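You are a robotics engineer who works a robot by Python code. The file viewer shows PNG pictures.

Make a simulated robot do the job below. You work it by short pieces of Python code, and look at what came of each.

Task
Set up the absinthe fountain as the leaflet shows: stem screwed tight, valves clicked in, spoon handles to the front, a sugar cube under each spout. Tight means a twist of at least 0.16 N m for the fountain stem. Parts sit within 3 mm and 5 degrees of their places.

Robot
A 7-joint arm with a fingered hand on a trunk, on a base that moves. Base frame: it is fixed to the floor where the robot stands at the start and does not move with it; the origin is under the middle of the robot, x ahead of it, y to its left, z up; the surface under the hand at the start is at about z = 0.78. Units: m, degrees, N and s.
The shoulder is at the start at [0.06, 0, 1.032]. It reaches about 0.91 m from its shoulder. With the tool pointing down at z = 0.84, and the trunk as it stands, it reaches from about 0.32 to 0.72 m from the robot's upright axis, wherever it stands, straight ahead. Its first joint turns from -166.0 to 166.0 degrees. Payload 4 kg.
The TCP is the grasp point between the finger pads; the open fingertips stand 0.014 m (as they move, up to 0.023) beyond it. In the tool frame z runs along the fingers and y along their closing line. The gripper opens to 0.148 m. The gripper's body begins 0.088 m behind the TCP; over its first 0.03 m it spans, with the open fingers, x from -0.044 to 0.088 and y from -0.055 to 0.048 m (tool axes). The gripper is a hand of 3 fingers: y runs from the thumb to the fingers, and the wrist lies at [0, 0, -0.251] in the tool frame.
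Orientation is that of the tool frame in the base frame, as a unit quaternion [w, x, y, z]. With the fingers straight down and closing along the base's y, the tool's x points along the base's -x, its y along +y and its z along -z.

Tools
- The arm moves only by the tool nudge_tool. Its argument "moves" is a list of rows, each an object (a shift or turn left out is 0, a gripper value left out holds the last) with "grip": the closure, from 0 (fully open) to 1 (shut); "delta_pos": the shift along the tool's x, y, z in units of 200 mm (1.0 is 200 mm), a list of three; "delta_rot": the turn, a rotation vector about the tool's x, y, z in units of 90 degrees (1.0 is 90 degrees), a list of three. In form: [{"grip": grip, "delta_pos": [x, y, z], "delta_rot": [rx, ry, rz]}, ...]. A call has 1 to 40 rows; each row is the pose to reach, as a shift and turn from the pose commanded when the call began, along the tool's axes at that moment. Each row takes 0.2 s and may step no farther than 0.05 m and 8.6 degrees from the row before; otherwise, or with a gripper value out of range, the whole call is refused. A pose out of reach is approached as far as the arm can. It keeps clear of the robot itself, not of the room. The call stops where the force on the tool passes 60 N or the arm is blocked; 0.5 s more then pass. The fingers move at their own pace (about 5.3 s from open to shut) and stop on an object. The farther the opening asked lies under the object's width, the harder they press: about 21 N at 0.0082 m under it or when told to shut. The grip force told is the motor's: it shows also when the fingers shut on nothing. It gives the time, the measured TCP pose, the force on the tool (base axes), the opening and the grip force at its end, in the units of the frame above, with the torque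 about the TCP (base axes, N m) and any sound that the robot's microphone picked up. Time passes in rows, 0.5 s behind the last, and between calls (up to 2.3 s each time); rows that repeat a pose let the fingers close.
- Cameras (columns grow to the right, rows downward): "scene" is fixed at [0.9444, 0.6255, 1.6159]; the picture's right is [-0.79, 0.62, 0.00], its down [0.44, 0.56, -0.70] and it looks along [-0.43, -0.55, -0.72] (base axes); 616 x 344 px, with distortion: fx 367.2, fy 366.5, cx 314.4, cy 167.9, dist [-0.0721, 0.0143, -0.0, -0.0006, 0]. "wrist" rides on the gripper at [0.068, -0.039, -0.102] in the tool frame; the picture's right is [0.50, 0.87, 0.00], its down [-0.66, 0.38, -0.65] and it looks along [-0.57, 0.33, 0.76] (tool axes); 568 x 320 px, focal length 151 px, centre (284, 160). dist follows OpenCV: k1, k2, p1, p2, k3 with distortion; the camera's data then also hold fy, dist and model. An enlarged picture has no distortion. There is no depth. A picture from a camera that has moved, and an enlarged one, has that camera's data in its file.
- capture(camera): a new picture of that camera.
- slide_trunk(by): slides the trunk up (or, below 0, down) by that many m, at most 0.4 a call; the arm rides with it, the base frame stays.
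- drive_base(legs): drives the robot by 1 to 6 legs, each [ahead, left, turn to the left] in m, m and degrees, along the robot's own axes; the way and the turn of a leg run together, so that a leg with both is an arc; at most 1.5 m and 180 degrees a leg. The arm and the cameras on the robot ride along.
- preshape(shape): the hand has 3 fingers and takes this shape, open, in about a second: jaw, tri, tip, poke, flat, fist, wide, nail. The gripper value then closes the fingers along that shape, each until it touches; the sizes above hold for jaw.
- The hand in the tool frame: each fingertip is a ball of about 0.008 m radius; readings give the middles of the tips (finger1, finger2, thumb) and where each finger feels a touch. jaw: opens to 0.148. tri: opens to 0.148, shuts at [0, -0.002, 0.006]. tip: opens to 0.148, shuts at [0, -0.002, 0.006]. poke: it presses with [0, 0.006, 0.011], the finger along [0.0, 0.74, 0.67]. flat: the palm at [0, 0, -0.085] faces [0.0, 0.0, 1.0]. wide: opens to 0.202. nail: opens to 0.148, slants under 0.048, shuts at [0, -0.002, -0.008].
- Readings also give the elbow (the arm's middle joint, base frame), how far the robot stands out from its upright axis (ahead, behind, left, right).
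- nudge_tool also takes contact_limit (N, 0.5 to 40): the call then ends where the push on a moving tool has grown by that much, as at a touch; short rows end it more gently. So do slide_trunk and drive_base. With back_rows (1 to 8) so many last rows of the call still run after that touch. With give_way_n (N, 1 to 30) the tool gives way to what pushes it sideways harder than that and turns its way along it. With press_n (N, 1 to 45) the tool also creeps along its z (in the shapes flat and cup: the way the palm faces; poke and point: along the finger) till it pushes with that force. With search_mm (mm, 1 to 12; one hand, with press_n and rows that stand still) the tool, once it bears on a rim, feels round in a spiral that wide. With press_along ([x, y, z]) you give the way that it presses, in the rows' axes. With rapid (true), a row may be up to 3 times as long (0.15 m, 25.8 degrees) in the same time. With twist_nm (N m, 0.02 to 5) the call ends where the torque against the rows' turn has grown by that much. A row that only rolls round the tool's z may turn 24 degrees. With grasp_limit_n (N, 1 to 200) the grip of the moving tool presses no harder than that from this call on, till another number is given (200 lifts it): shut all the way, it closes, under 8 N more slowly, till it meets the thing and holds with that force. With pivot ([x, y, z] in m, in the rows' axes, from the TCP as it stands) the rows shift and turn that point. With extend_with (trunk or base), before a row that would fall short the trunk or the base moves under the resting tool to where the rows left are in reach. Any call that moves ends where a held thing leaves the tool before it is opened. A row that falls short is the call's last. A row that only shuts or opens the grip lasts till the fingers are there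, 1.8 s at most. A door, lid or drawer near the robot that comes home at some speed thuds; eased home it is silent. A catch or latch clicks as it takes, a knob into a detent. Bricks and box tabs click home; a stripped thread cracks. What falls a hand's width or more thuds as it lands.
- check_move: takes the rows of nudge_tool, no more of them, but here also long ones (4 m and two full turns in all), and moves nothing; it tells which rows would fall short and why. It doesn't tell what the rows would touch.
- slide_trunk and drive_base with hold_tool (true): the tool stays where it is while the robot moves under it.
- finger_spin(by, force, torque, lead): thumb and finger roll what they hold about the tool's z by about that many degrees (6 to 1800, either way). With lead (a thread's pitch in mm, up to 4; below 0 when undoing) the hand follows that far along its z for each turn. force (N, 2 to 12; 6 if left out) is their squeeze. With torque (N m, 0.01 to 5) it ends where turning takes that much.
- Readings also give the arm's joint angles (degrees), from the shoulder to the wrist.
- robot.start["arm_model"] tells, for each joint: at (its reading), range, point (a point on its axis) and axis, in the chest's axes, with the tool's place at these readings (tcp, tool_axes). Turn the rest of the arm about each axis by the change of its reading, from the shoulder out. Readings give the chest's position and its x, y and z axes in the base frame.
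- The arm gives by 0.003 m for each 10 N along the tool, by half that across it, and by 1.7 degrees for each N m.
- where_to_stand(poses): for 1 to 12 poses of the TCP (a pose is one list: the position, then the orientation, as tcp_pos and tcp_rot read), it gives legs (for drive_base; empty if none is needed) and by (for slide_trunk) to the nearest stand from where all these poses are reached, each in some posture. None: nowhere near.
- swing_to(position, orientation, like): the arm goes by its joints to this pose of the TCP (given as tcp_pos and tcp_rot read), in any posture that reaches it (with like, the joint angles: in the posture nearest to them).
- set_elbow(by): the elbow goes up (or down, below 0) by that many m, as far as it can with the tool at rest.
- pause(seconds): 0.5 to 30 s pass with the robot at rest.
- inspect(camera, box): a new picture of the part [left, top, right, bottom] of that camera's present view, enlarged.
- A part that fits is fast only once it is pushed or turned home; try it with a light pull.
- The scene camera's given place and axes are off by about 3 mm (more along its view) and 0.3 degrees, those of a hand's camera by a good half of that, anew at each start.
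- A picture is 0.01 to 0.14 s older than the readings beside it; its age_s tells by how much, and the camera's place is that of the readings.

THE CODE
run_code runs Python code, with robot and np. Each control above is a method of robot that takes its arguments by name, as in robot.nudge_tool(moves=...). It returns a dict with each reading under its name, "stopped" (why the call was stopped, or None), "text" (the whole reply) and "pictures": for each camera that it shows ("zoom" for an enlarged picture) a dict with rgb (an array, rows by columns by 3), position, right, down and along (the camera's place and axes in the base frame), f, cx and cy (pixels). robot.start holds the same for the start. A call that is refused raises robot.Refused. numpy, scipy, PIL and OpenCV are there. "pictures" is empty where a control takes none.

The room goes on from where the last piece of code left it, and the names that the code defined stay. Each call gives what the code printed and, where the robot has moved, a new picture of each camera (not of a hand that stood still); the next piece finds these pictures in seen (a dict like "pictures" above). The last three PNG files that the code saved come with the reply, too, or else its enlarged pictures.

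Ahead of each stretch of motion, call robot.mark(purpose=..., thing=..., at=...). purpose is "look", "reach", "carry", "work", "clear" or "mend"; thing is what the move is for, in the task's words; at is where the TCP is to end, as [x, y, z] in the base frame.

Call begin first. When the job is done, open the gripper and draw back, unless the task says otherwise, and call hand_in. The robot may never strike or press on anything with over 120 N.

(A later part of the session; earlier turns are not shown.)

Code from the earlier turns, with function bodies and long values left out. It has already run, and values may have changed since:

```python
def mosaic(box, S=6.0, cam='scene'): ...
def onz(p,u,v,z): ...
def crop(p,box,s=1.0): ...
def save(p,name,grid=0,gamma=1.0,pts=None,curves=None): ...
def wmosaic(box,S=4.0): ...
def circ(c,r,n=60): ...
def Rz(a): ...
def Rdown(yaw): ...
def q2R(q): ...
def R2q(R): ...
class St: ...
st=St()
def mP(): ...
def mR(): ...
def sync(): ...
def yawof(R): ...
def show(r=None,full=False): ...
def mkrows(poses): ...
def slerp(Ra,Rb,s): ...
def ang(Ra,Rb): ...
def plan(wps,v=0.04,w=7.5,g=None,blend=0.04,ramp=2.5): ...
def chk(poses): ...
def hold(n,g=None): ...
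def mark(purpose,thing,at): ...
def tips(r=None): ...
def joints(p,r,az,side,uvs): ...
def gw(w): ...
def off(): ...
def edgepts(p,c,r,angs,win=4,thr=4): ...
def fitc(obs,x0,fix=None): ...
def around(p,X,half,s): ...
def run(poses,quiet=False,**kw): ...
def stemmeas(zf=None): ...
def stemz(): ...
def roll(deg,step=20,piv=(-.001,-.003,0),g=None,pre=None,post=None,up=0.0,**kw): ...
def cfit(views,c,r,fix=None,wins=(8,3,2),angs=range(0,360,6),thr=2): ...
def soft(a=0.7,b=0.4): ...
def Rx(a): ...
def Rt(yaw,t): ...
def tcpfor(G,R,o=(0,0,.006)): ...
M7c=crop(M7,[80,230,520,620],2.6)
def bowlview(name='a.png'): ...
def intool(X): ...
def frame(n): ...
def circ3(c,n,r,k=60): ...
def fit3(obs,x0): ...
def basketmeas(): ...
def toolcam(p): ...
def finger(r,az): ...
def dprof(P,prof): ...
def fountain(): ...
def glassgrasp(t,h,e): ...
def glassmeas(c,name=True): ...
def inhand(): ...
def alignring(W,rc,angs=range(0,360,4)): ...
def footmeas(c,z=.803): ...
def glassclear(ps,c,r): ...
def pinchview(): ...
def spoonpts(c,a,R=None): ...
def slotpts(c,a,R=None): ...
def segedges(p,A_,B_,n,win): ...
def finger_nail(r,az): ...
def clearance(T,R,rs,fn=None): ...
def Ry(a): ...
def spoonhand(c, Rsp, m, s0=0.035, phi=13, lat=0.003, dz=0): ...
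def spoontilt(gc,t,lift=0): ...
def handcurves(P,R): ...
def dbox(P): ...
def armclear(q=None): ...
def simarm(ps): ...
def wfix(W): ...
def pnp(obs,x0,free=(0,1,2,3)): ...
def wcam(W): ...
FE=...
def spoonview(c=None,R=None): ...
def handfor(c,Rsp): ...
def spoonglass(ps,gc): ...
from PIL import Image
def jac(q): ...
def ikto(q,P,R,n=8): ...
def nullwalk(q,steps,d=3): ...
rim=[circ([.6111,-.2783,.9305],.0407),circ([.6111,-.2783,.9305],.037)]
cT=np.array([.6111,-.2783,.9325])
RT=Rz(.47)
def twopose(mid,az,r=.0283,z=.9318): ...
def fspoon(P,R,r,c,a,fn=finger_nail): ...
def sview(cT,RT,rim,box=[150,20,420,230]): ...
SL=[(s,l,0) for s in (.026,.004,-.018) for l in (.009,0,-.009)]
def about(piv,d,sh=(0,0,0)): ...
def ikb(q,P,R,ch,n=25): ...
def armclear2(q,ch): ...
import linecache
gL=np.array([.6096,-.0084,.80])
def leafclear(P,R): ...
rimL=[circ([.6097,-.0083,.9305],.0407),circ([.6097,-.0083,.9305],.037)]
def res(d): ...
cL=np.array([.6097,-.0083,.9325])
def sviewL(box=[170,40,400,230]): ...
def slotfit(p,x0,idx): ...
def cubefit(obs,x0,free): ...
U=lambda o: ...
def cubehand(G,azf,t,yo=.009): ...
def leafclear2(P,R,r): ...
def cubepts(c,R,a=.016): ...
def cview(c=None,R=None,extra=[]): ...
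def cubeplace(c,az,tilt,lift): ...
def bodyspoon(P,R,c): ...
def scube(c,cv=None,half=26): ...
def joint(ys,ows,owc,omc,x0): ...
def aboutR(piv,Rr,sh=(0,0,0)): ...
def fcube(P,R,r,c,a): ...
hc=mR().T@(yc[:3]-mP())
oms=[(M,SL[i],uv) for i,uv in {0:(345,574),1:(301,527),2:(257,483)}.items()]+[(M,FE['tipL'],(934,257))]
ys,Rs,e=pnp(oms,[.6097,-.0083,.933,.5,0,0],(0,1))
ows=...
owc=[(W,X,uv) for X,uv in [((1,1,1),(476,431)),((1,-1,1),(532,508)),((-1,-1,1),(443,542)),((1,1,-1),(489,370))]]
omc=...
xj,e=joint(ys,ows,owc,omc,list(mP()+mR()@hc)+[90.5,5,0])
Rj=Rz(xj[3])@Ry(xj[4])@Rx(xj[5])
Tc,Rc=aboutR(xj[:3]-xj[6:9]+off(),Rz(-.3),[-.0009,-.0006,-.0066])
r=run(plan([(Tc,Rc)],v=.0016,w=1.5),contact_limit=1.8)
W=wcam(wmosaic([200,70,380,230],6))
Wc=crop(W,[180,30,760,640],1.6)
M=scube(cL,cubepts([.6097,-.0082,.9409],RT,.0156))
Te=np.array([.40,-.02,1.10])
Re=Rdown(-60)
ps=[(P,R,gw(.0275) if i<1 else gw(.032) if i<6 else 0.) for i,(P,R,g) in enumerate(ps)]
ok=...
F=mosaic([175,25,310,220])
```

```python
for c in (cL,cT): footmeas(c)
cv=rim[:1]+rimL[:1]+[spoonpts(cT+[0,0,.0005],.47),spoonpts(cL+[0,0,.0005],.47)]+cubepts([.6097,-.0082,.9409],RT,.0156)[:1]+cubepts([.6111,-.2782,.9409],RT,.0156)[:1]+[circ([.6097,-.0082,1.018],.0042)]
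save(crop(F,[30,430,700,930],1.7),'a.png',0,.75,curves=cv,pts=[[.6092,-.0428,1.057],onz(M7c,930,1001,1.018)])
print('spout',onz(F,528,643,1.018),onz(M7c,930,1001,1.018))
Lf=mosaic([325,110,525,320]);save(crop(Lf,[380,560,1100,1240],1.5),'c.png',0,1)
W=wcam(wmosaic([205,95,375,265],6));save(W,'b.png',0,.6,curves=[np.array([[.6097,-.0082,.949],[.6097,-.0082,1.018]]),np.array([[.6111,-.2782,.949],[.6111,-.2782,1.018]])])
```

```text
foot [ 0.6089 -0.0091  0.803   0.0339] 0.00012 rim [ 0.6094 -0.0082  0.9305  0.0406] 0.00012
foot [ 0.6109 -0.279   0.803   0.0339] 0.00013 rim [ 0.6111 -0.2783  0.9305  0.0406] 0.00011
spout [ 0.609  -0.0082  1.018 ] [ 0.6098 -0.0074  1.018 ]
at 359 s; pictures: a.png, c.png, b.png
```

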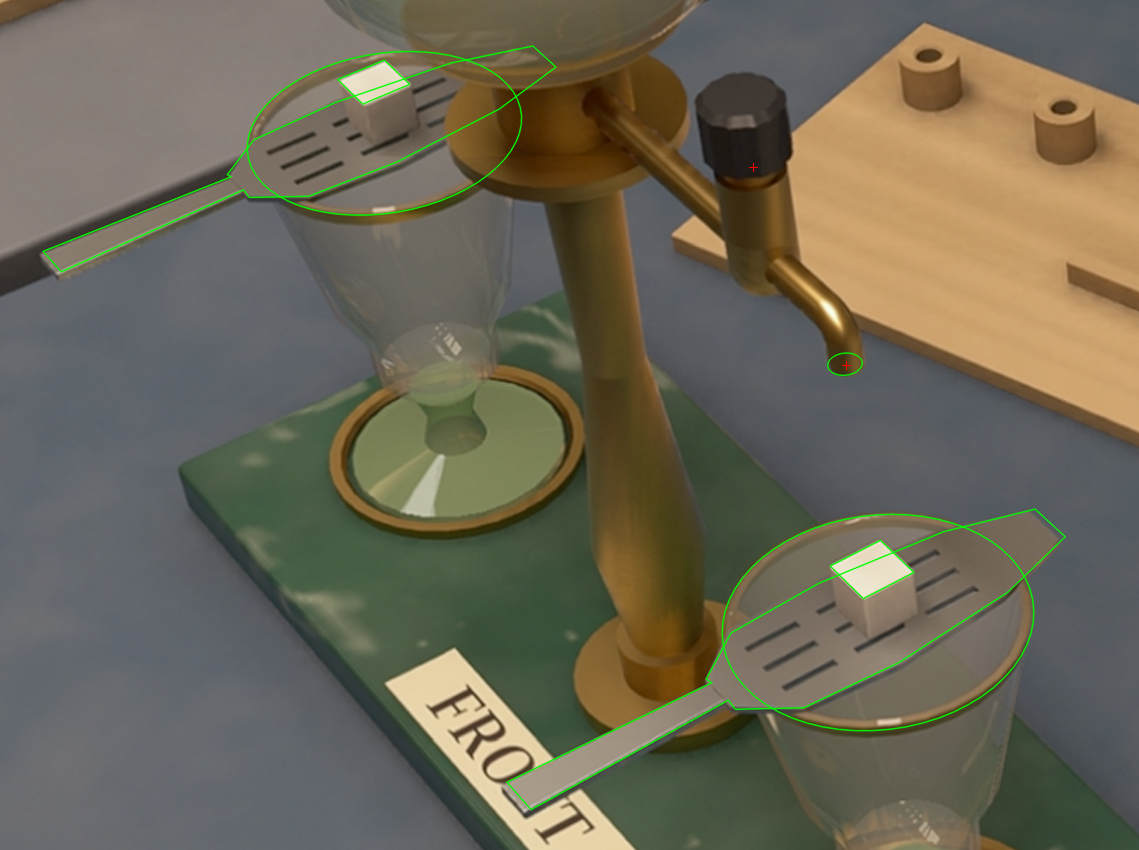

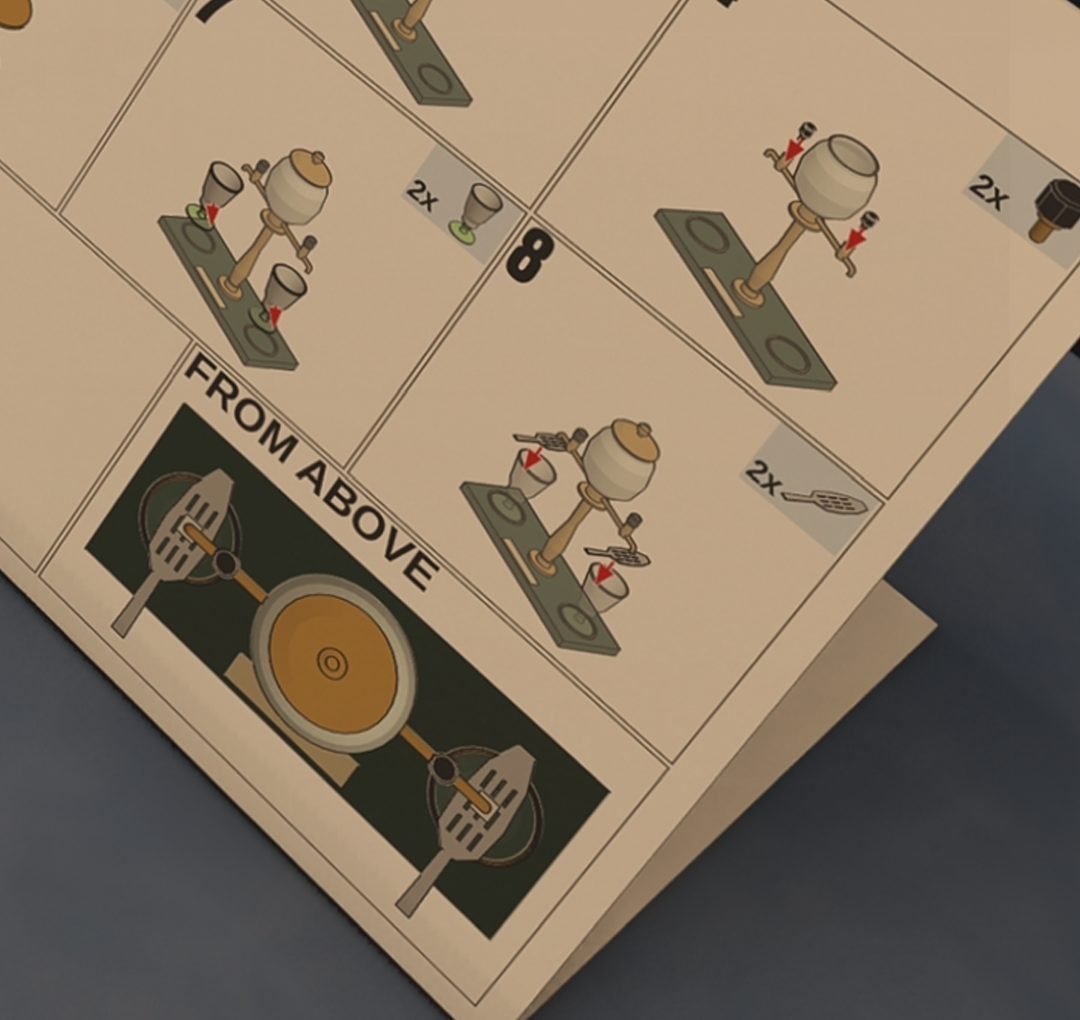

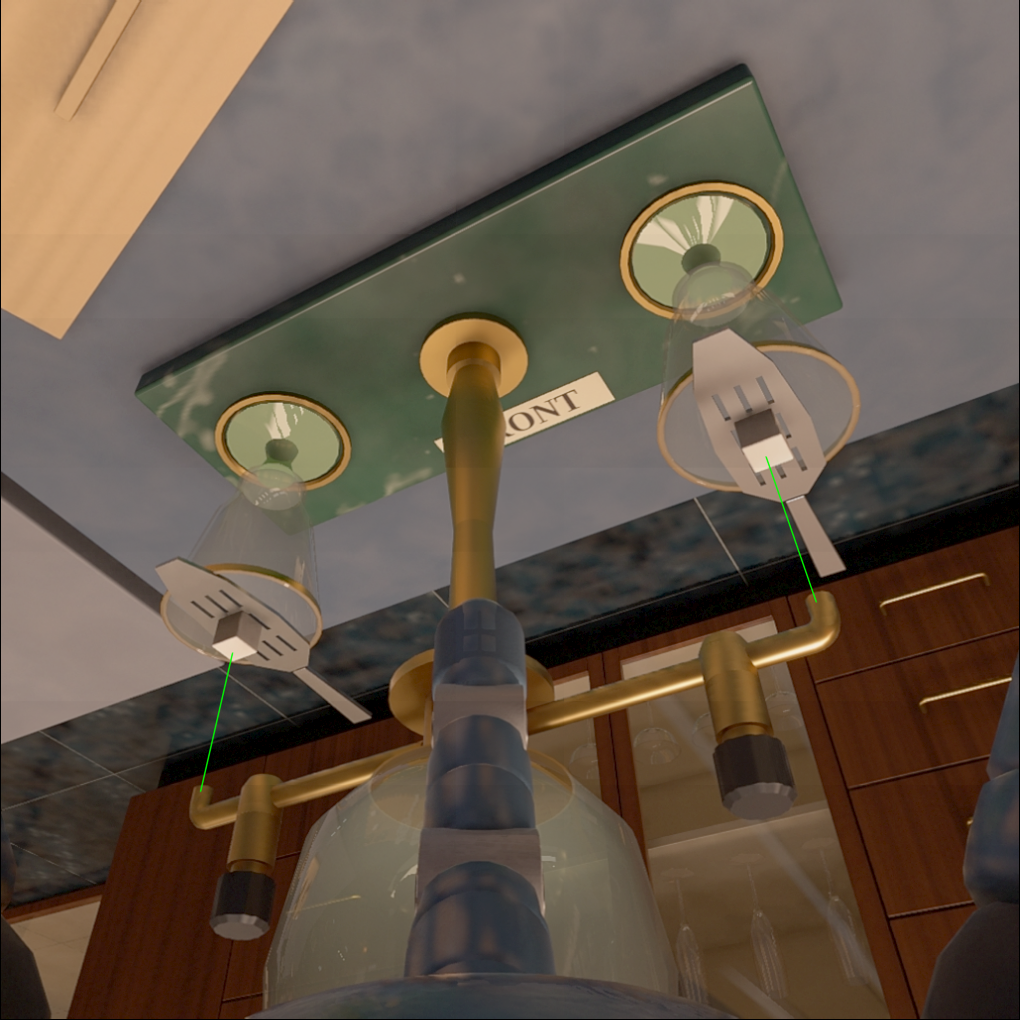

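```python
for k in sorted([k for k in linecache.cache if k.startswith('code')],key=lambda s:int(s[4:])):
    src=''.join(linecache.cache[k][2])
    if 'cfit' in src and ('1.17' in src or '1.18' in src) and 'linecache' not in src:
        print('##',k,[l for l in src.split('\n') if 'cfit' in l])
for z in (1.176,1.178,1.180):
    print(cfit([(F,range(-30,160,4))],[.6113,-.1425,z],.047,{2:z},wins=(10,4,2)))
save(crop(F,[130,20,520,380],2.6),'a.png',0,.75,pts=[[.6113,-.1425,1.222]])
a=robot.start['pictures']['scene']['rgb'];b=robot.capture(camera='scene')['pictures']['scene']['rgb']
Image.fromarray(np.vstack([a,b])).resize((1078,1204),Image.LANCZOS).save('s.png')
```

```text
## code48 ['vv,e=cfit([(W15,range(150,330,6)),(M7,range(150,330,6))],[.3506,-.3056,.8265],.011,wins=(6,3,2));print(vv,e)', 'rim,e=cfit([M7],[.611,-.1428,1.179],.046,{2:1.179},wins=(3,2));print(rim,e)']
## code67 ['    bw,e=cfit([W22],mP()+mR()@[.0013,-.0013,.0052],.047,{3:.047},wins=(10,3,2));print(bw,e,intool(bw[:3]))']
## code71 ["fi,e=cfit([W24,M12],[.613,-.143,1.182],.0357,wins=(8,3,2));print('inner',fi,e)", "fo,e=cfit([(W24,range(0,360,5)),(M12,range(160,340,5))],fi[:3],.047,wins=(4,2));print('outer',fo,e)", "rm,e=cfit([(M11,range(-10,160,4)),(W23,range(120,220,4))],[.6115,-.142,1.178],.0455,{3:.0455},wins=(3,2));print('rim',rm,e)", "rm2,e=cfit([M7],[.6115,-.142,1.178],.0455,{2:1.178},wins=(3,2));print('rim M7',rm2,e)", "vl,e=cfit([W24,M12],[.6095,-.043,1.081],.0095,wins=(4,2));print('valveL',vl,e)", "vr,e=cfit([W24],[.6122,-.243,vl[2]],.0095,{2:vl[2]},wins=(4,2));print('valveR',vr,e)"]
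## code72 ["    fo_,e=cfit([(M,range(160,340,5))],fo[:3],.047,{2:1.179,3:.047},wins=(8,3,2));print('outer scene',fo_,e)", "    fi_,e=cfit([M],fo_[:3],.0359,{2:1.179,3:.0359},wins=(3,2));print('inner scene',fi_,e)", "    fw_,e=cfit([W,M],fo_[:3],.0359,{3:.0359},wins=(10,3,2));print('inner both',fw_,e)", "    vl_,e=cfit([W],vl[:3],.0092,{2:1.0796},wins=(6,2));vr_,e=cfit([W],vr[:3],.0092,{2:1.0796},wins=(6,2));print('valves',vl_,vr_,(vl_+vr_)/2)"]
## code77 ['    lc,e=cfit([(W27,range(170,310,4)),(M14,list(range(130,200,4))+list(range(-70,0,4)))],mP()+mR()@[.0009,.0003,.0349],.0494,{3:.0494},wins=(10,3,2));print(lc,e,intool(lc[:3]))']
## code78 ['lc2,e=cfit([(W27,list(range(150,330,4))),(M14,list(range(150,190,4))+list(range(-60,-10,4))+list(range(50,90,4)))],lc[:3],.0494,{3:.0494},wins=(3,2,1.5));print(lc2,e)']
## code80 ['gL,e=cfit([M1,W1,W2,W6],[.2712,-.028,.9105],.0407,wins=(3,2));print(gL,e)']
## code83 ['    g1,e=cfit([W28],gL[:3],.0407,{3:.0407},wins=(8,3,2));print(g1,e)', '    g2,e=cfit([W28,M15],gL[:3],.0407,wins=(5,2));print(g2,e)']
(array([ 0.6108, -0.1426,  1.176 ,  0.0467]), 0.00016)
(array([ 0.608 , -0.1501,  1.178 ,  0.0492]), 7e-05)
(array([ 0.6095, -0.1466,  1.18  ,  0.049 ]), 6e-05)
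at 359 s; pictures: a.png, s.png
```

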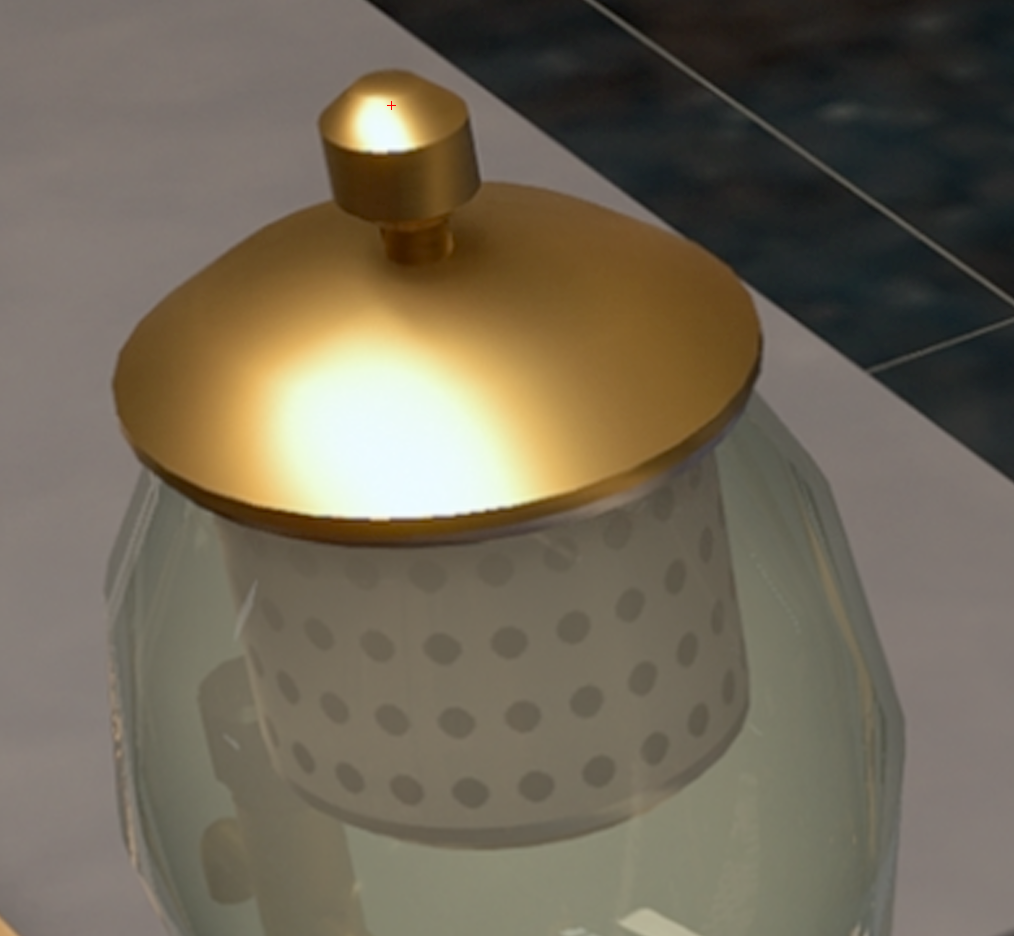

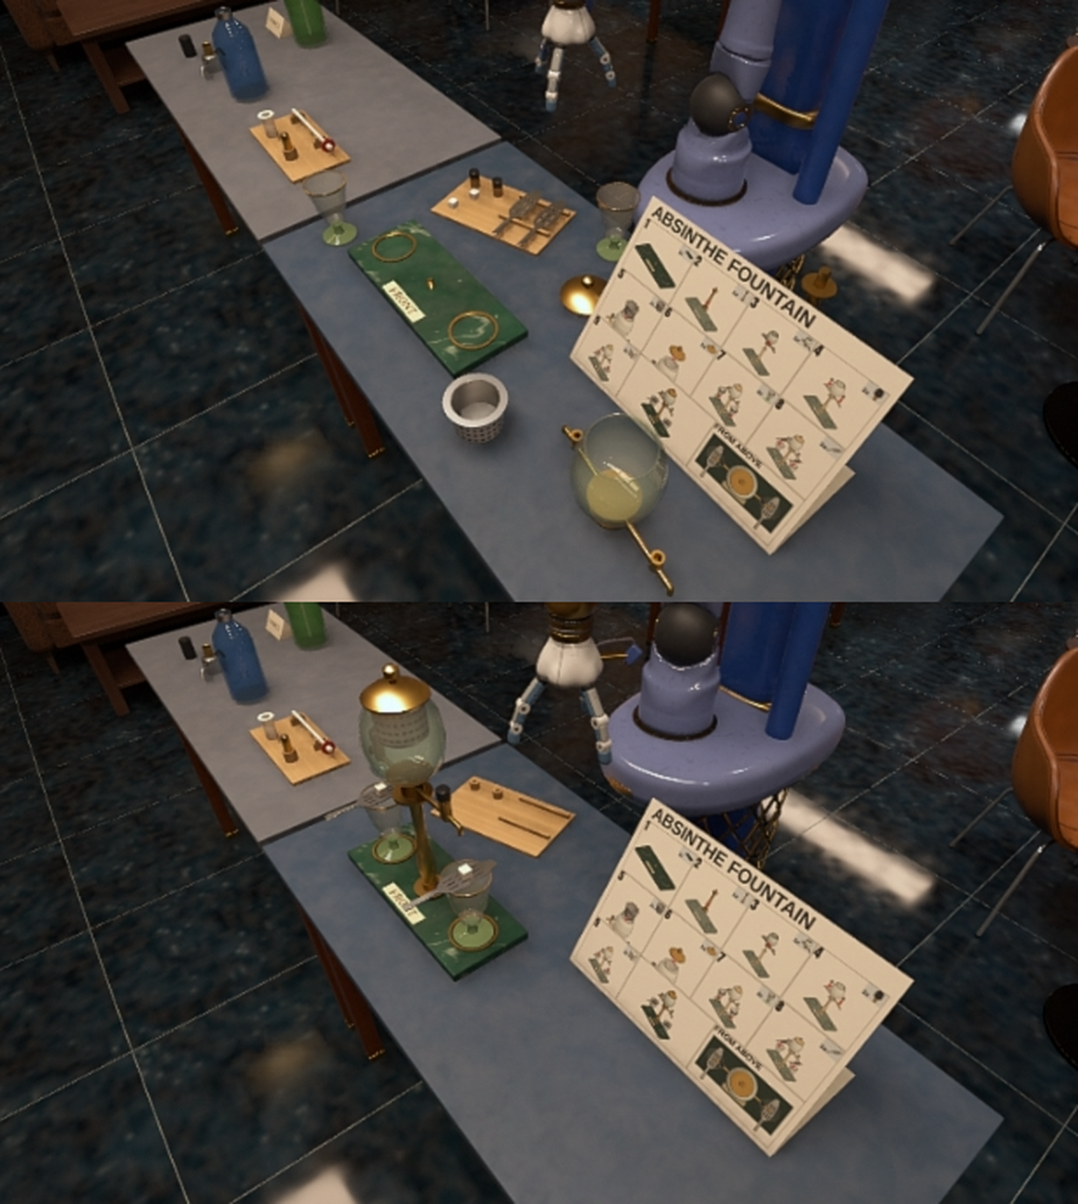

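Request:
hand_in()

```text
Handed in.
```

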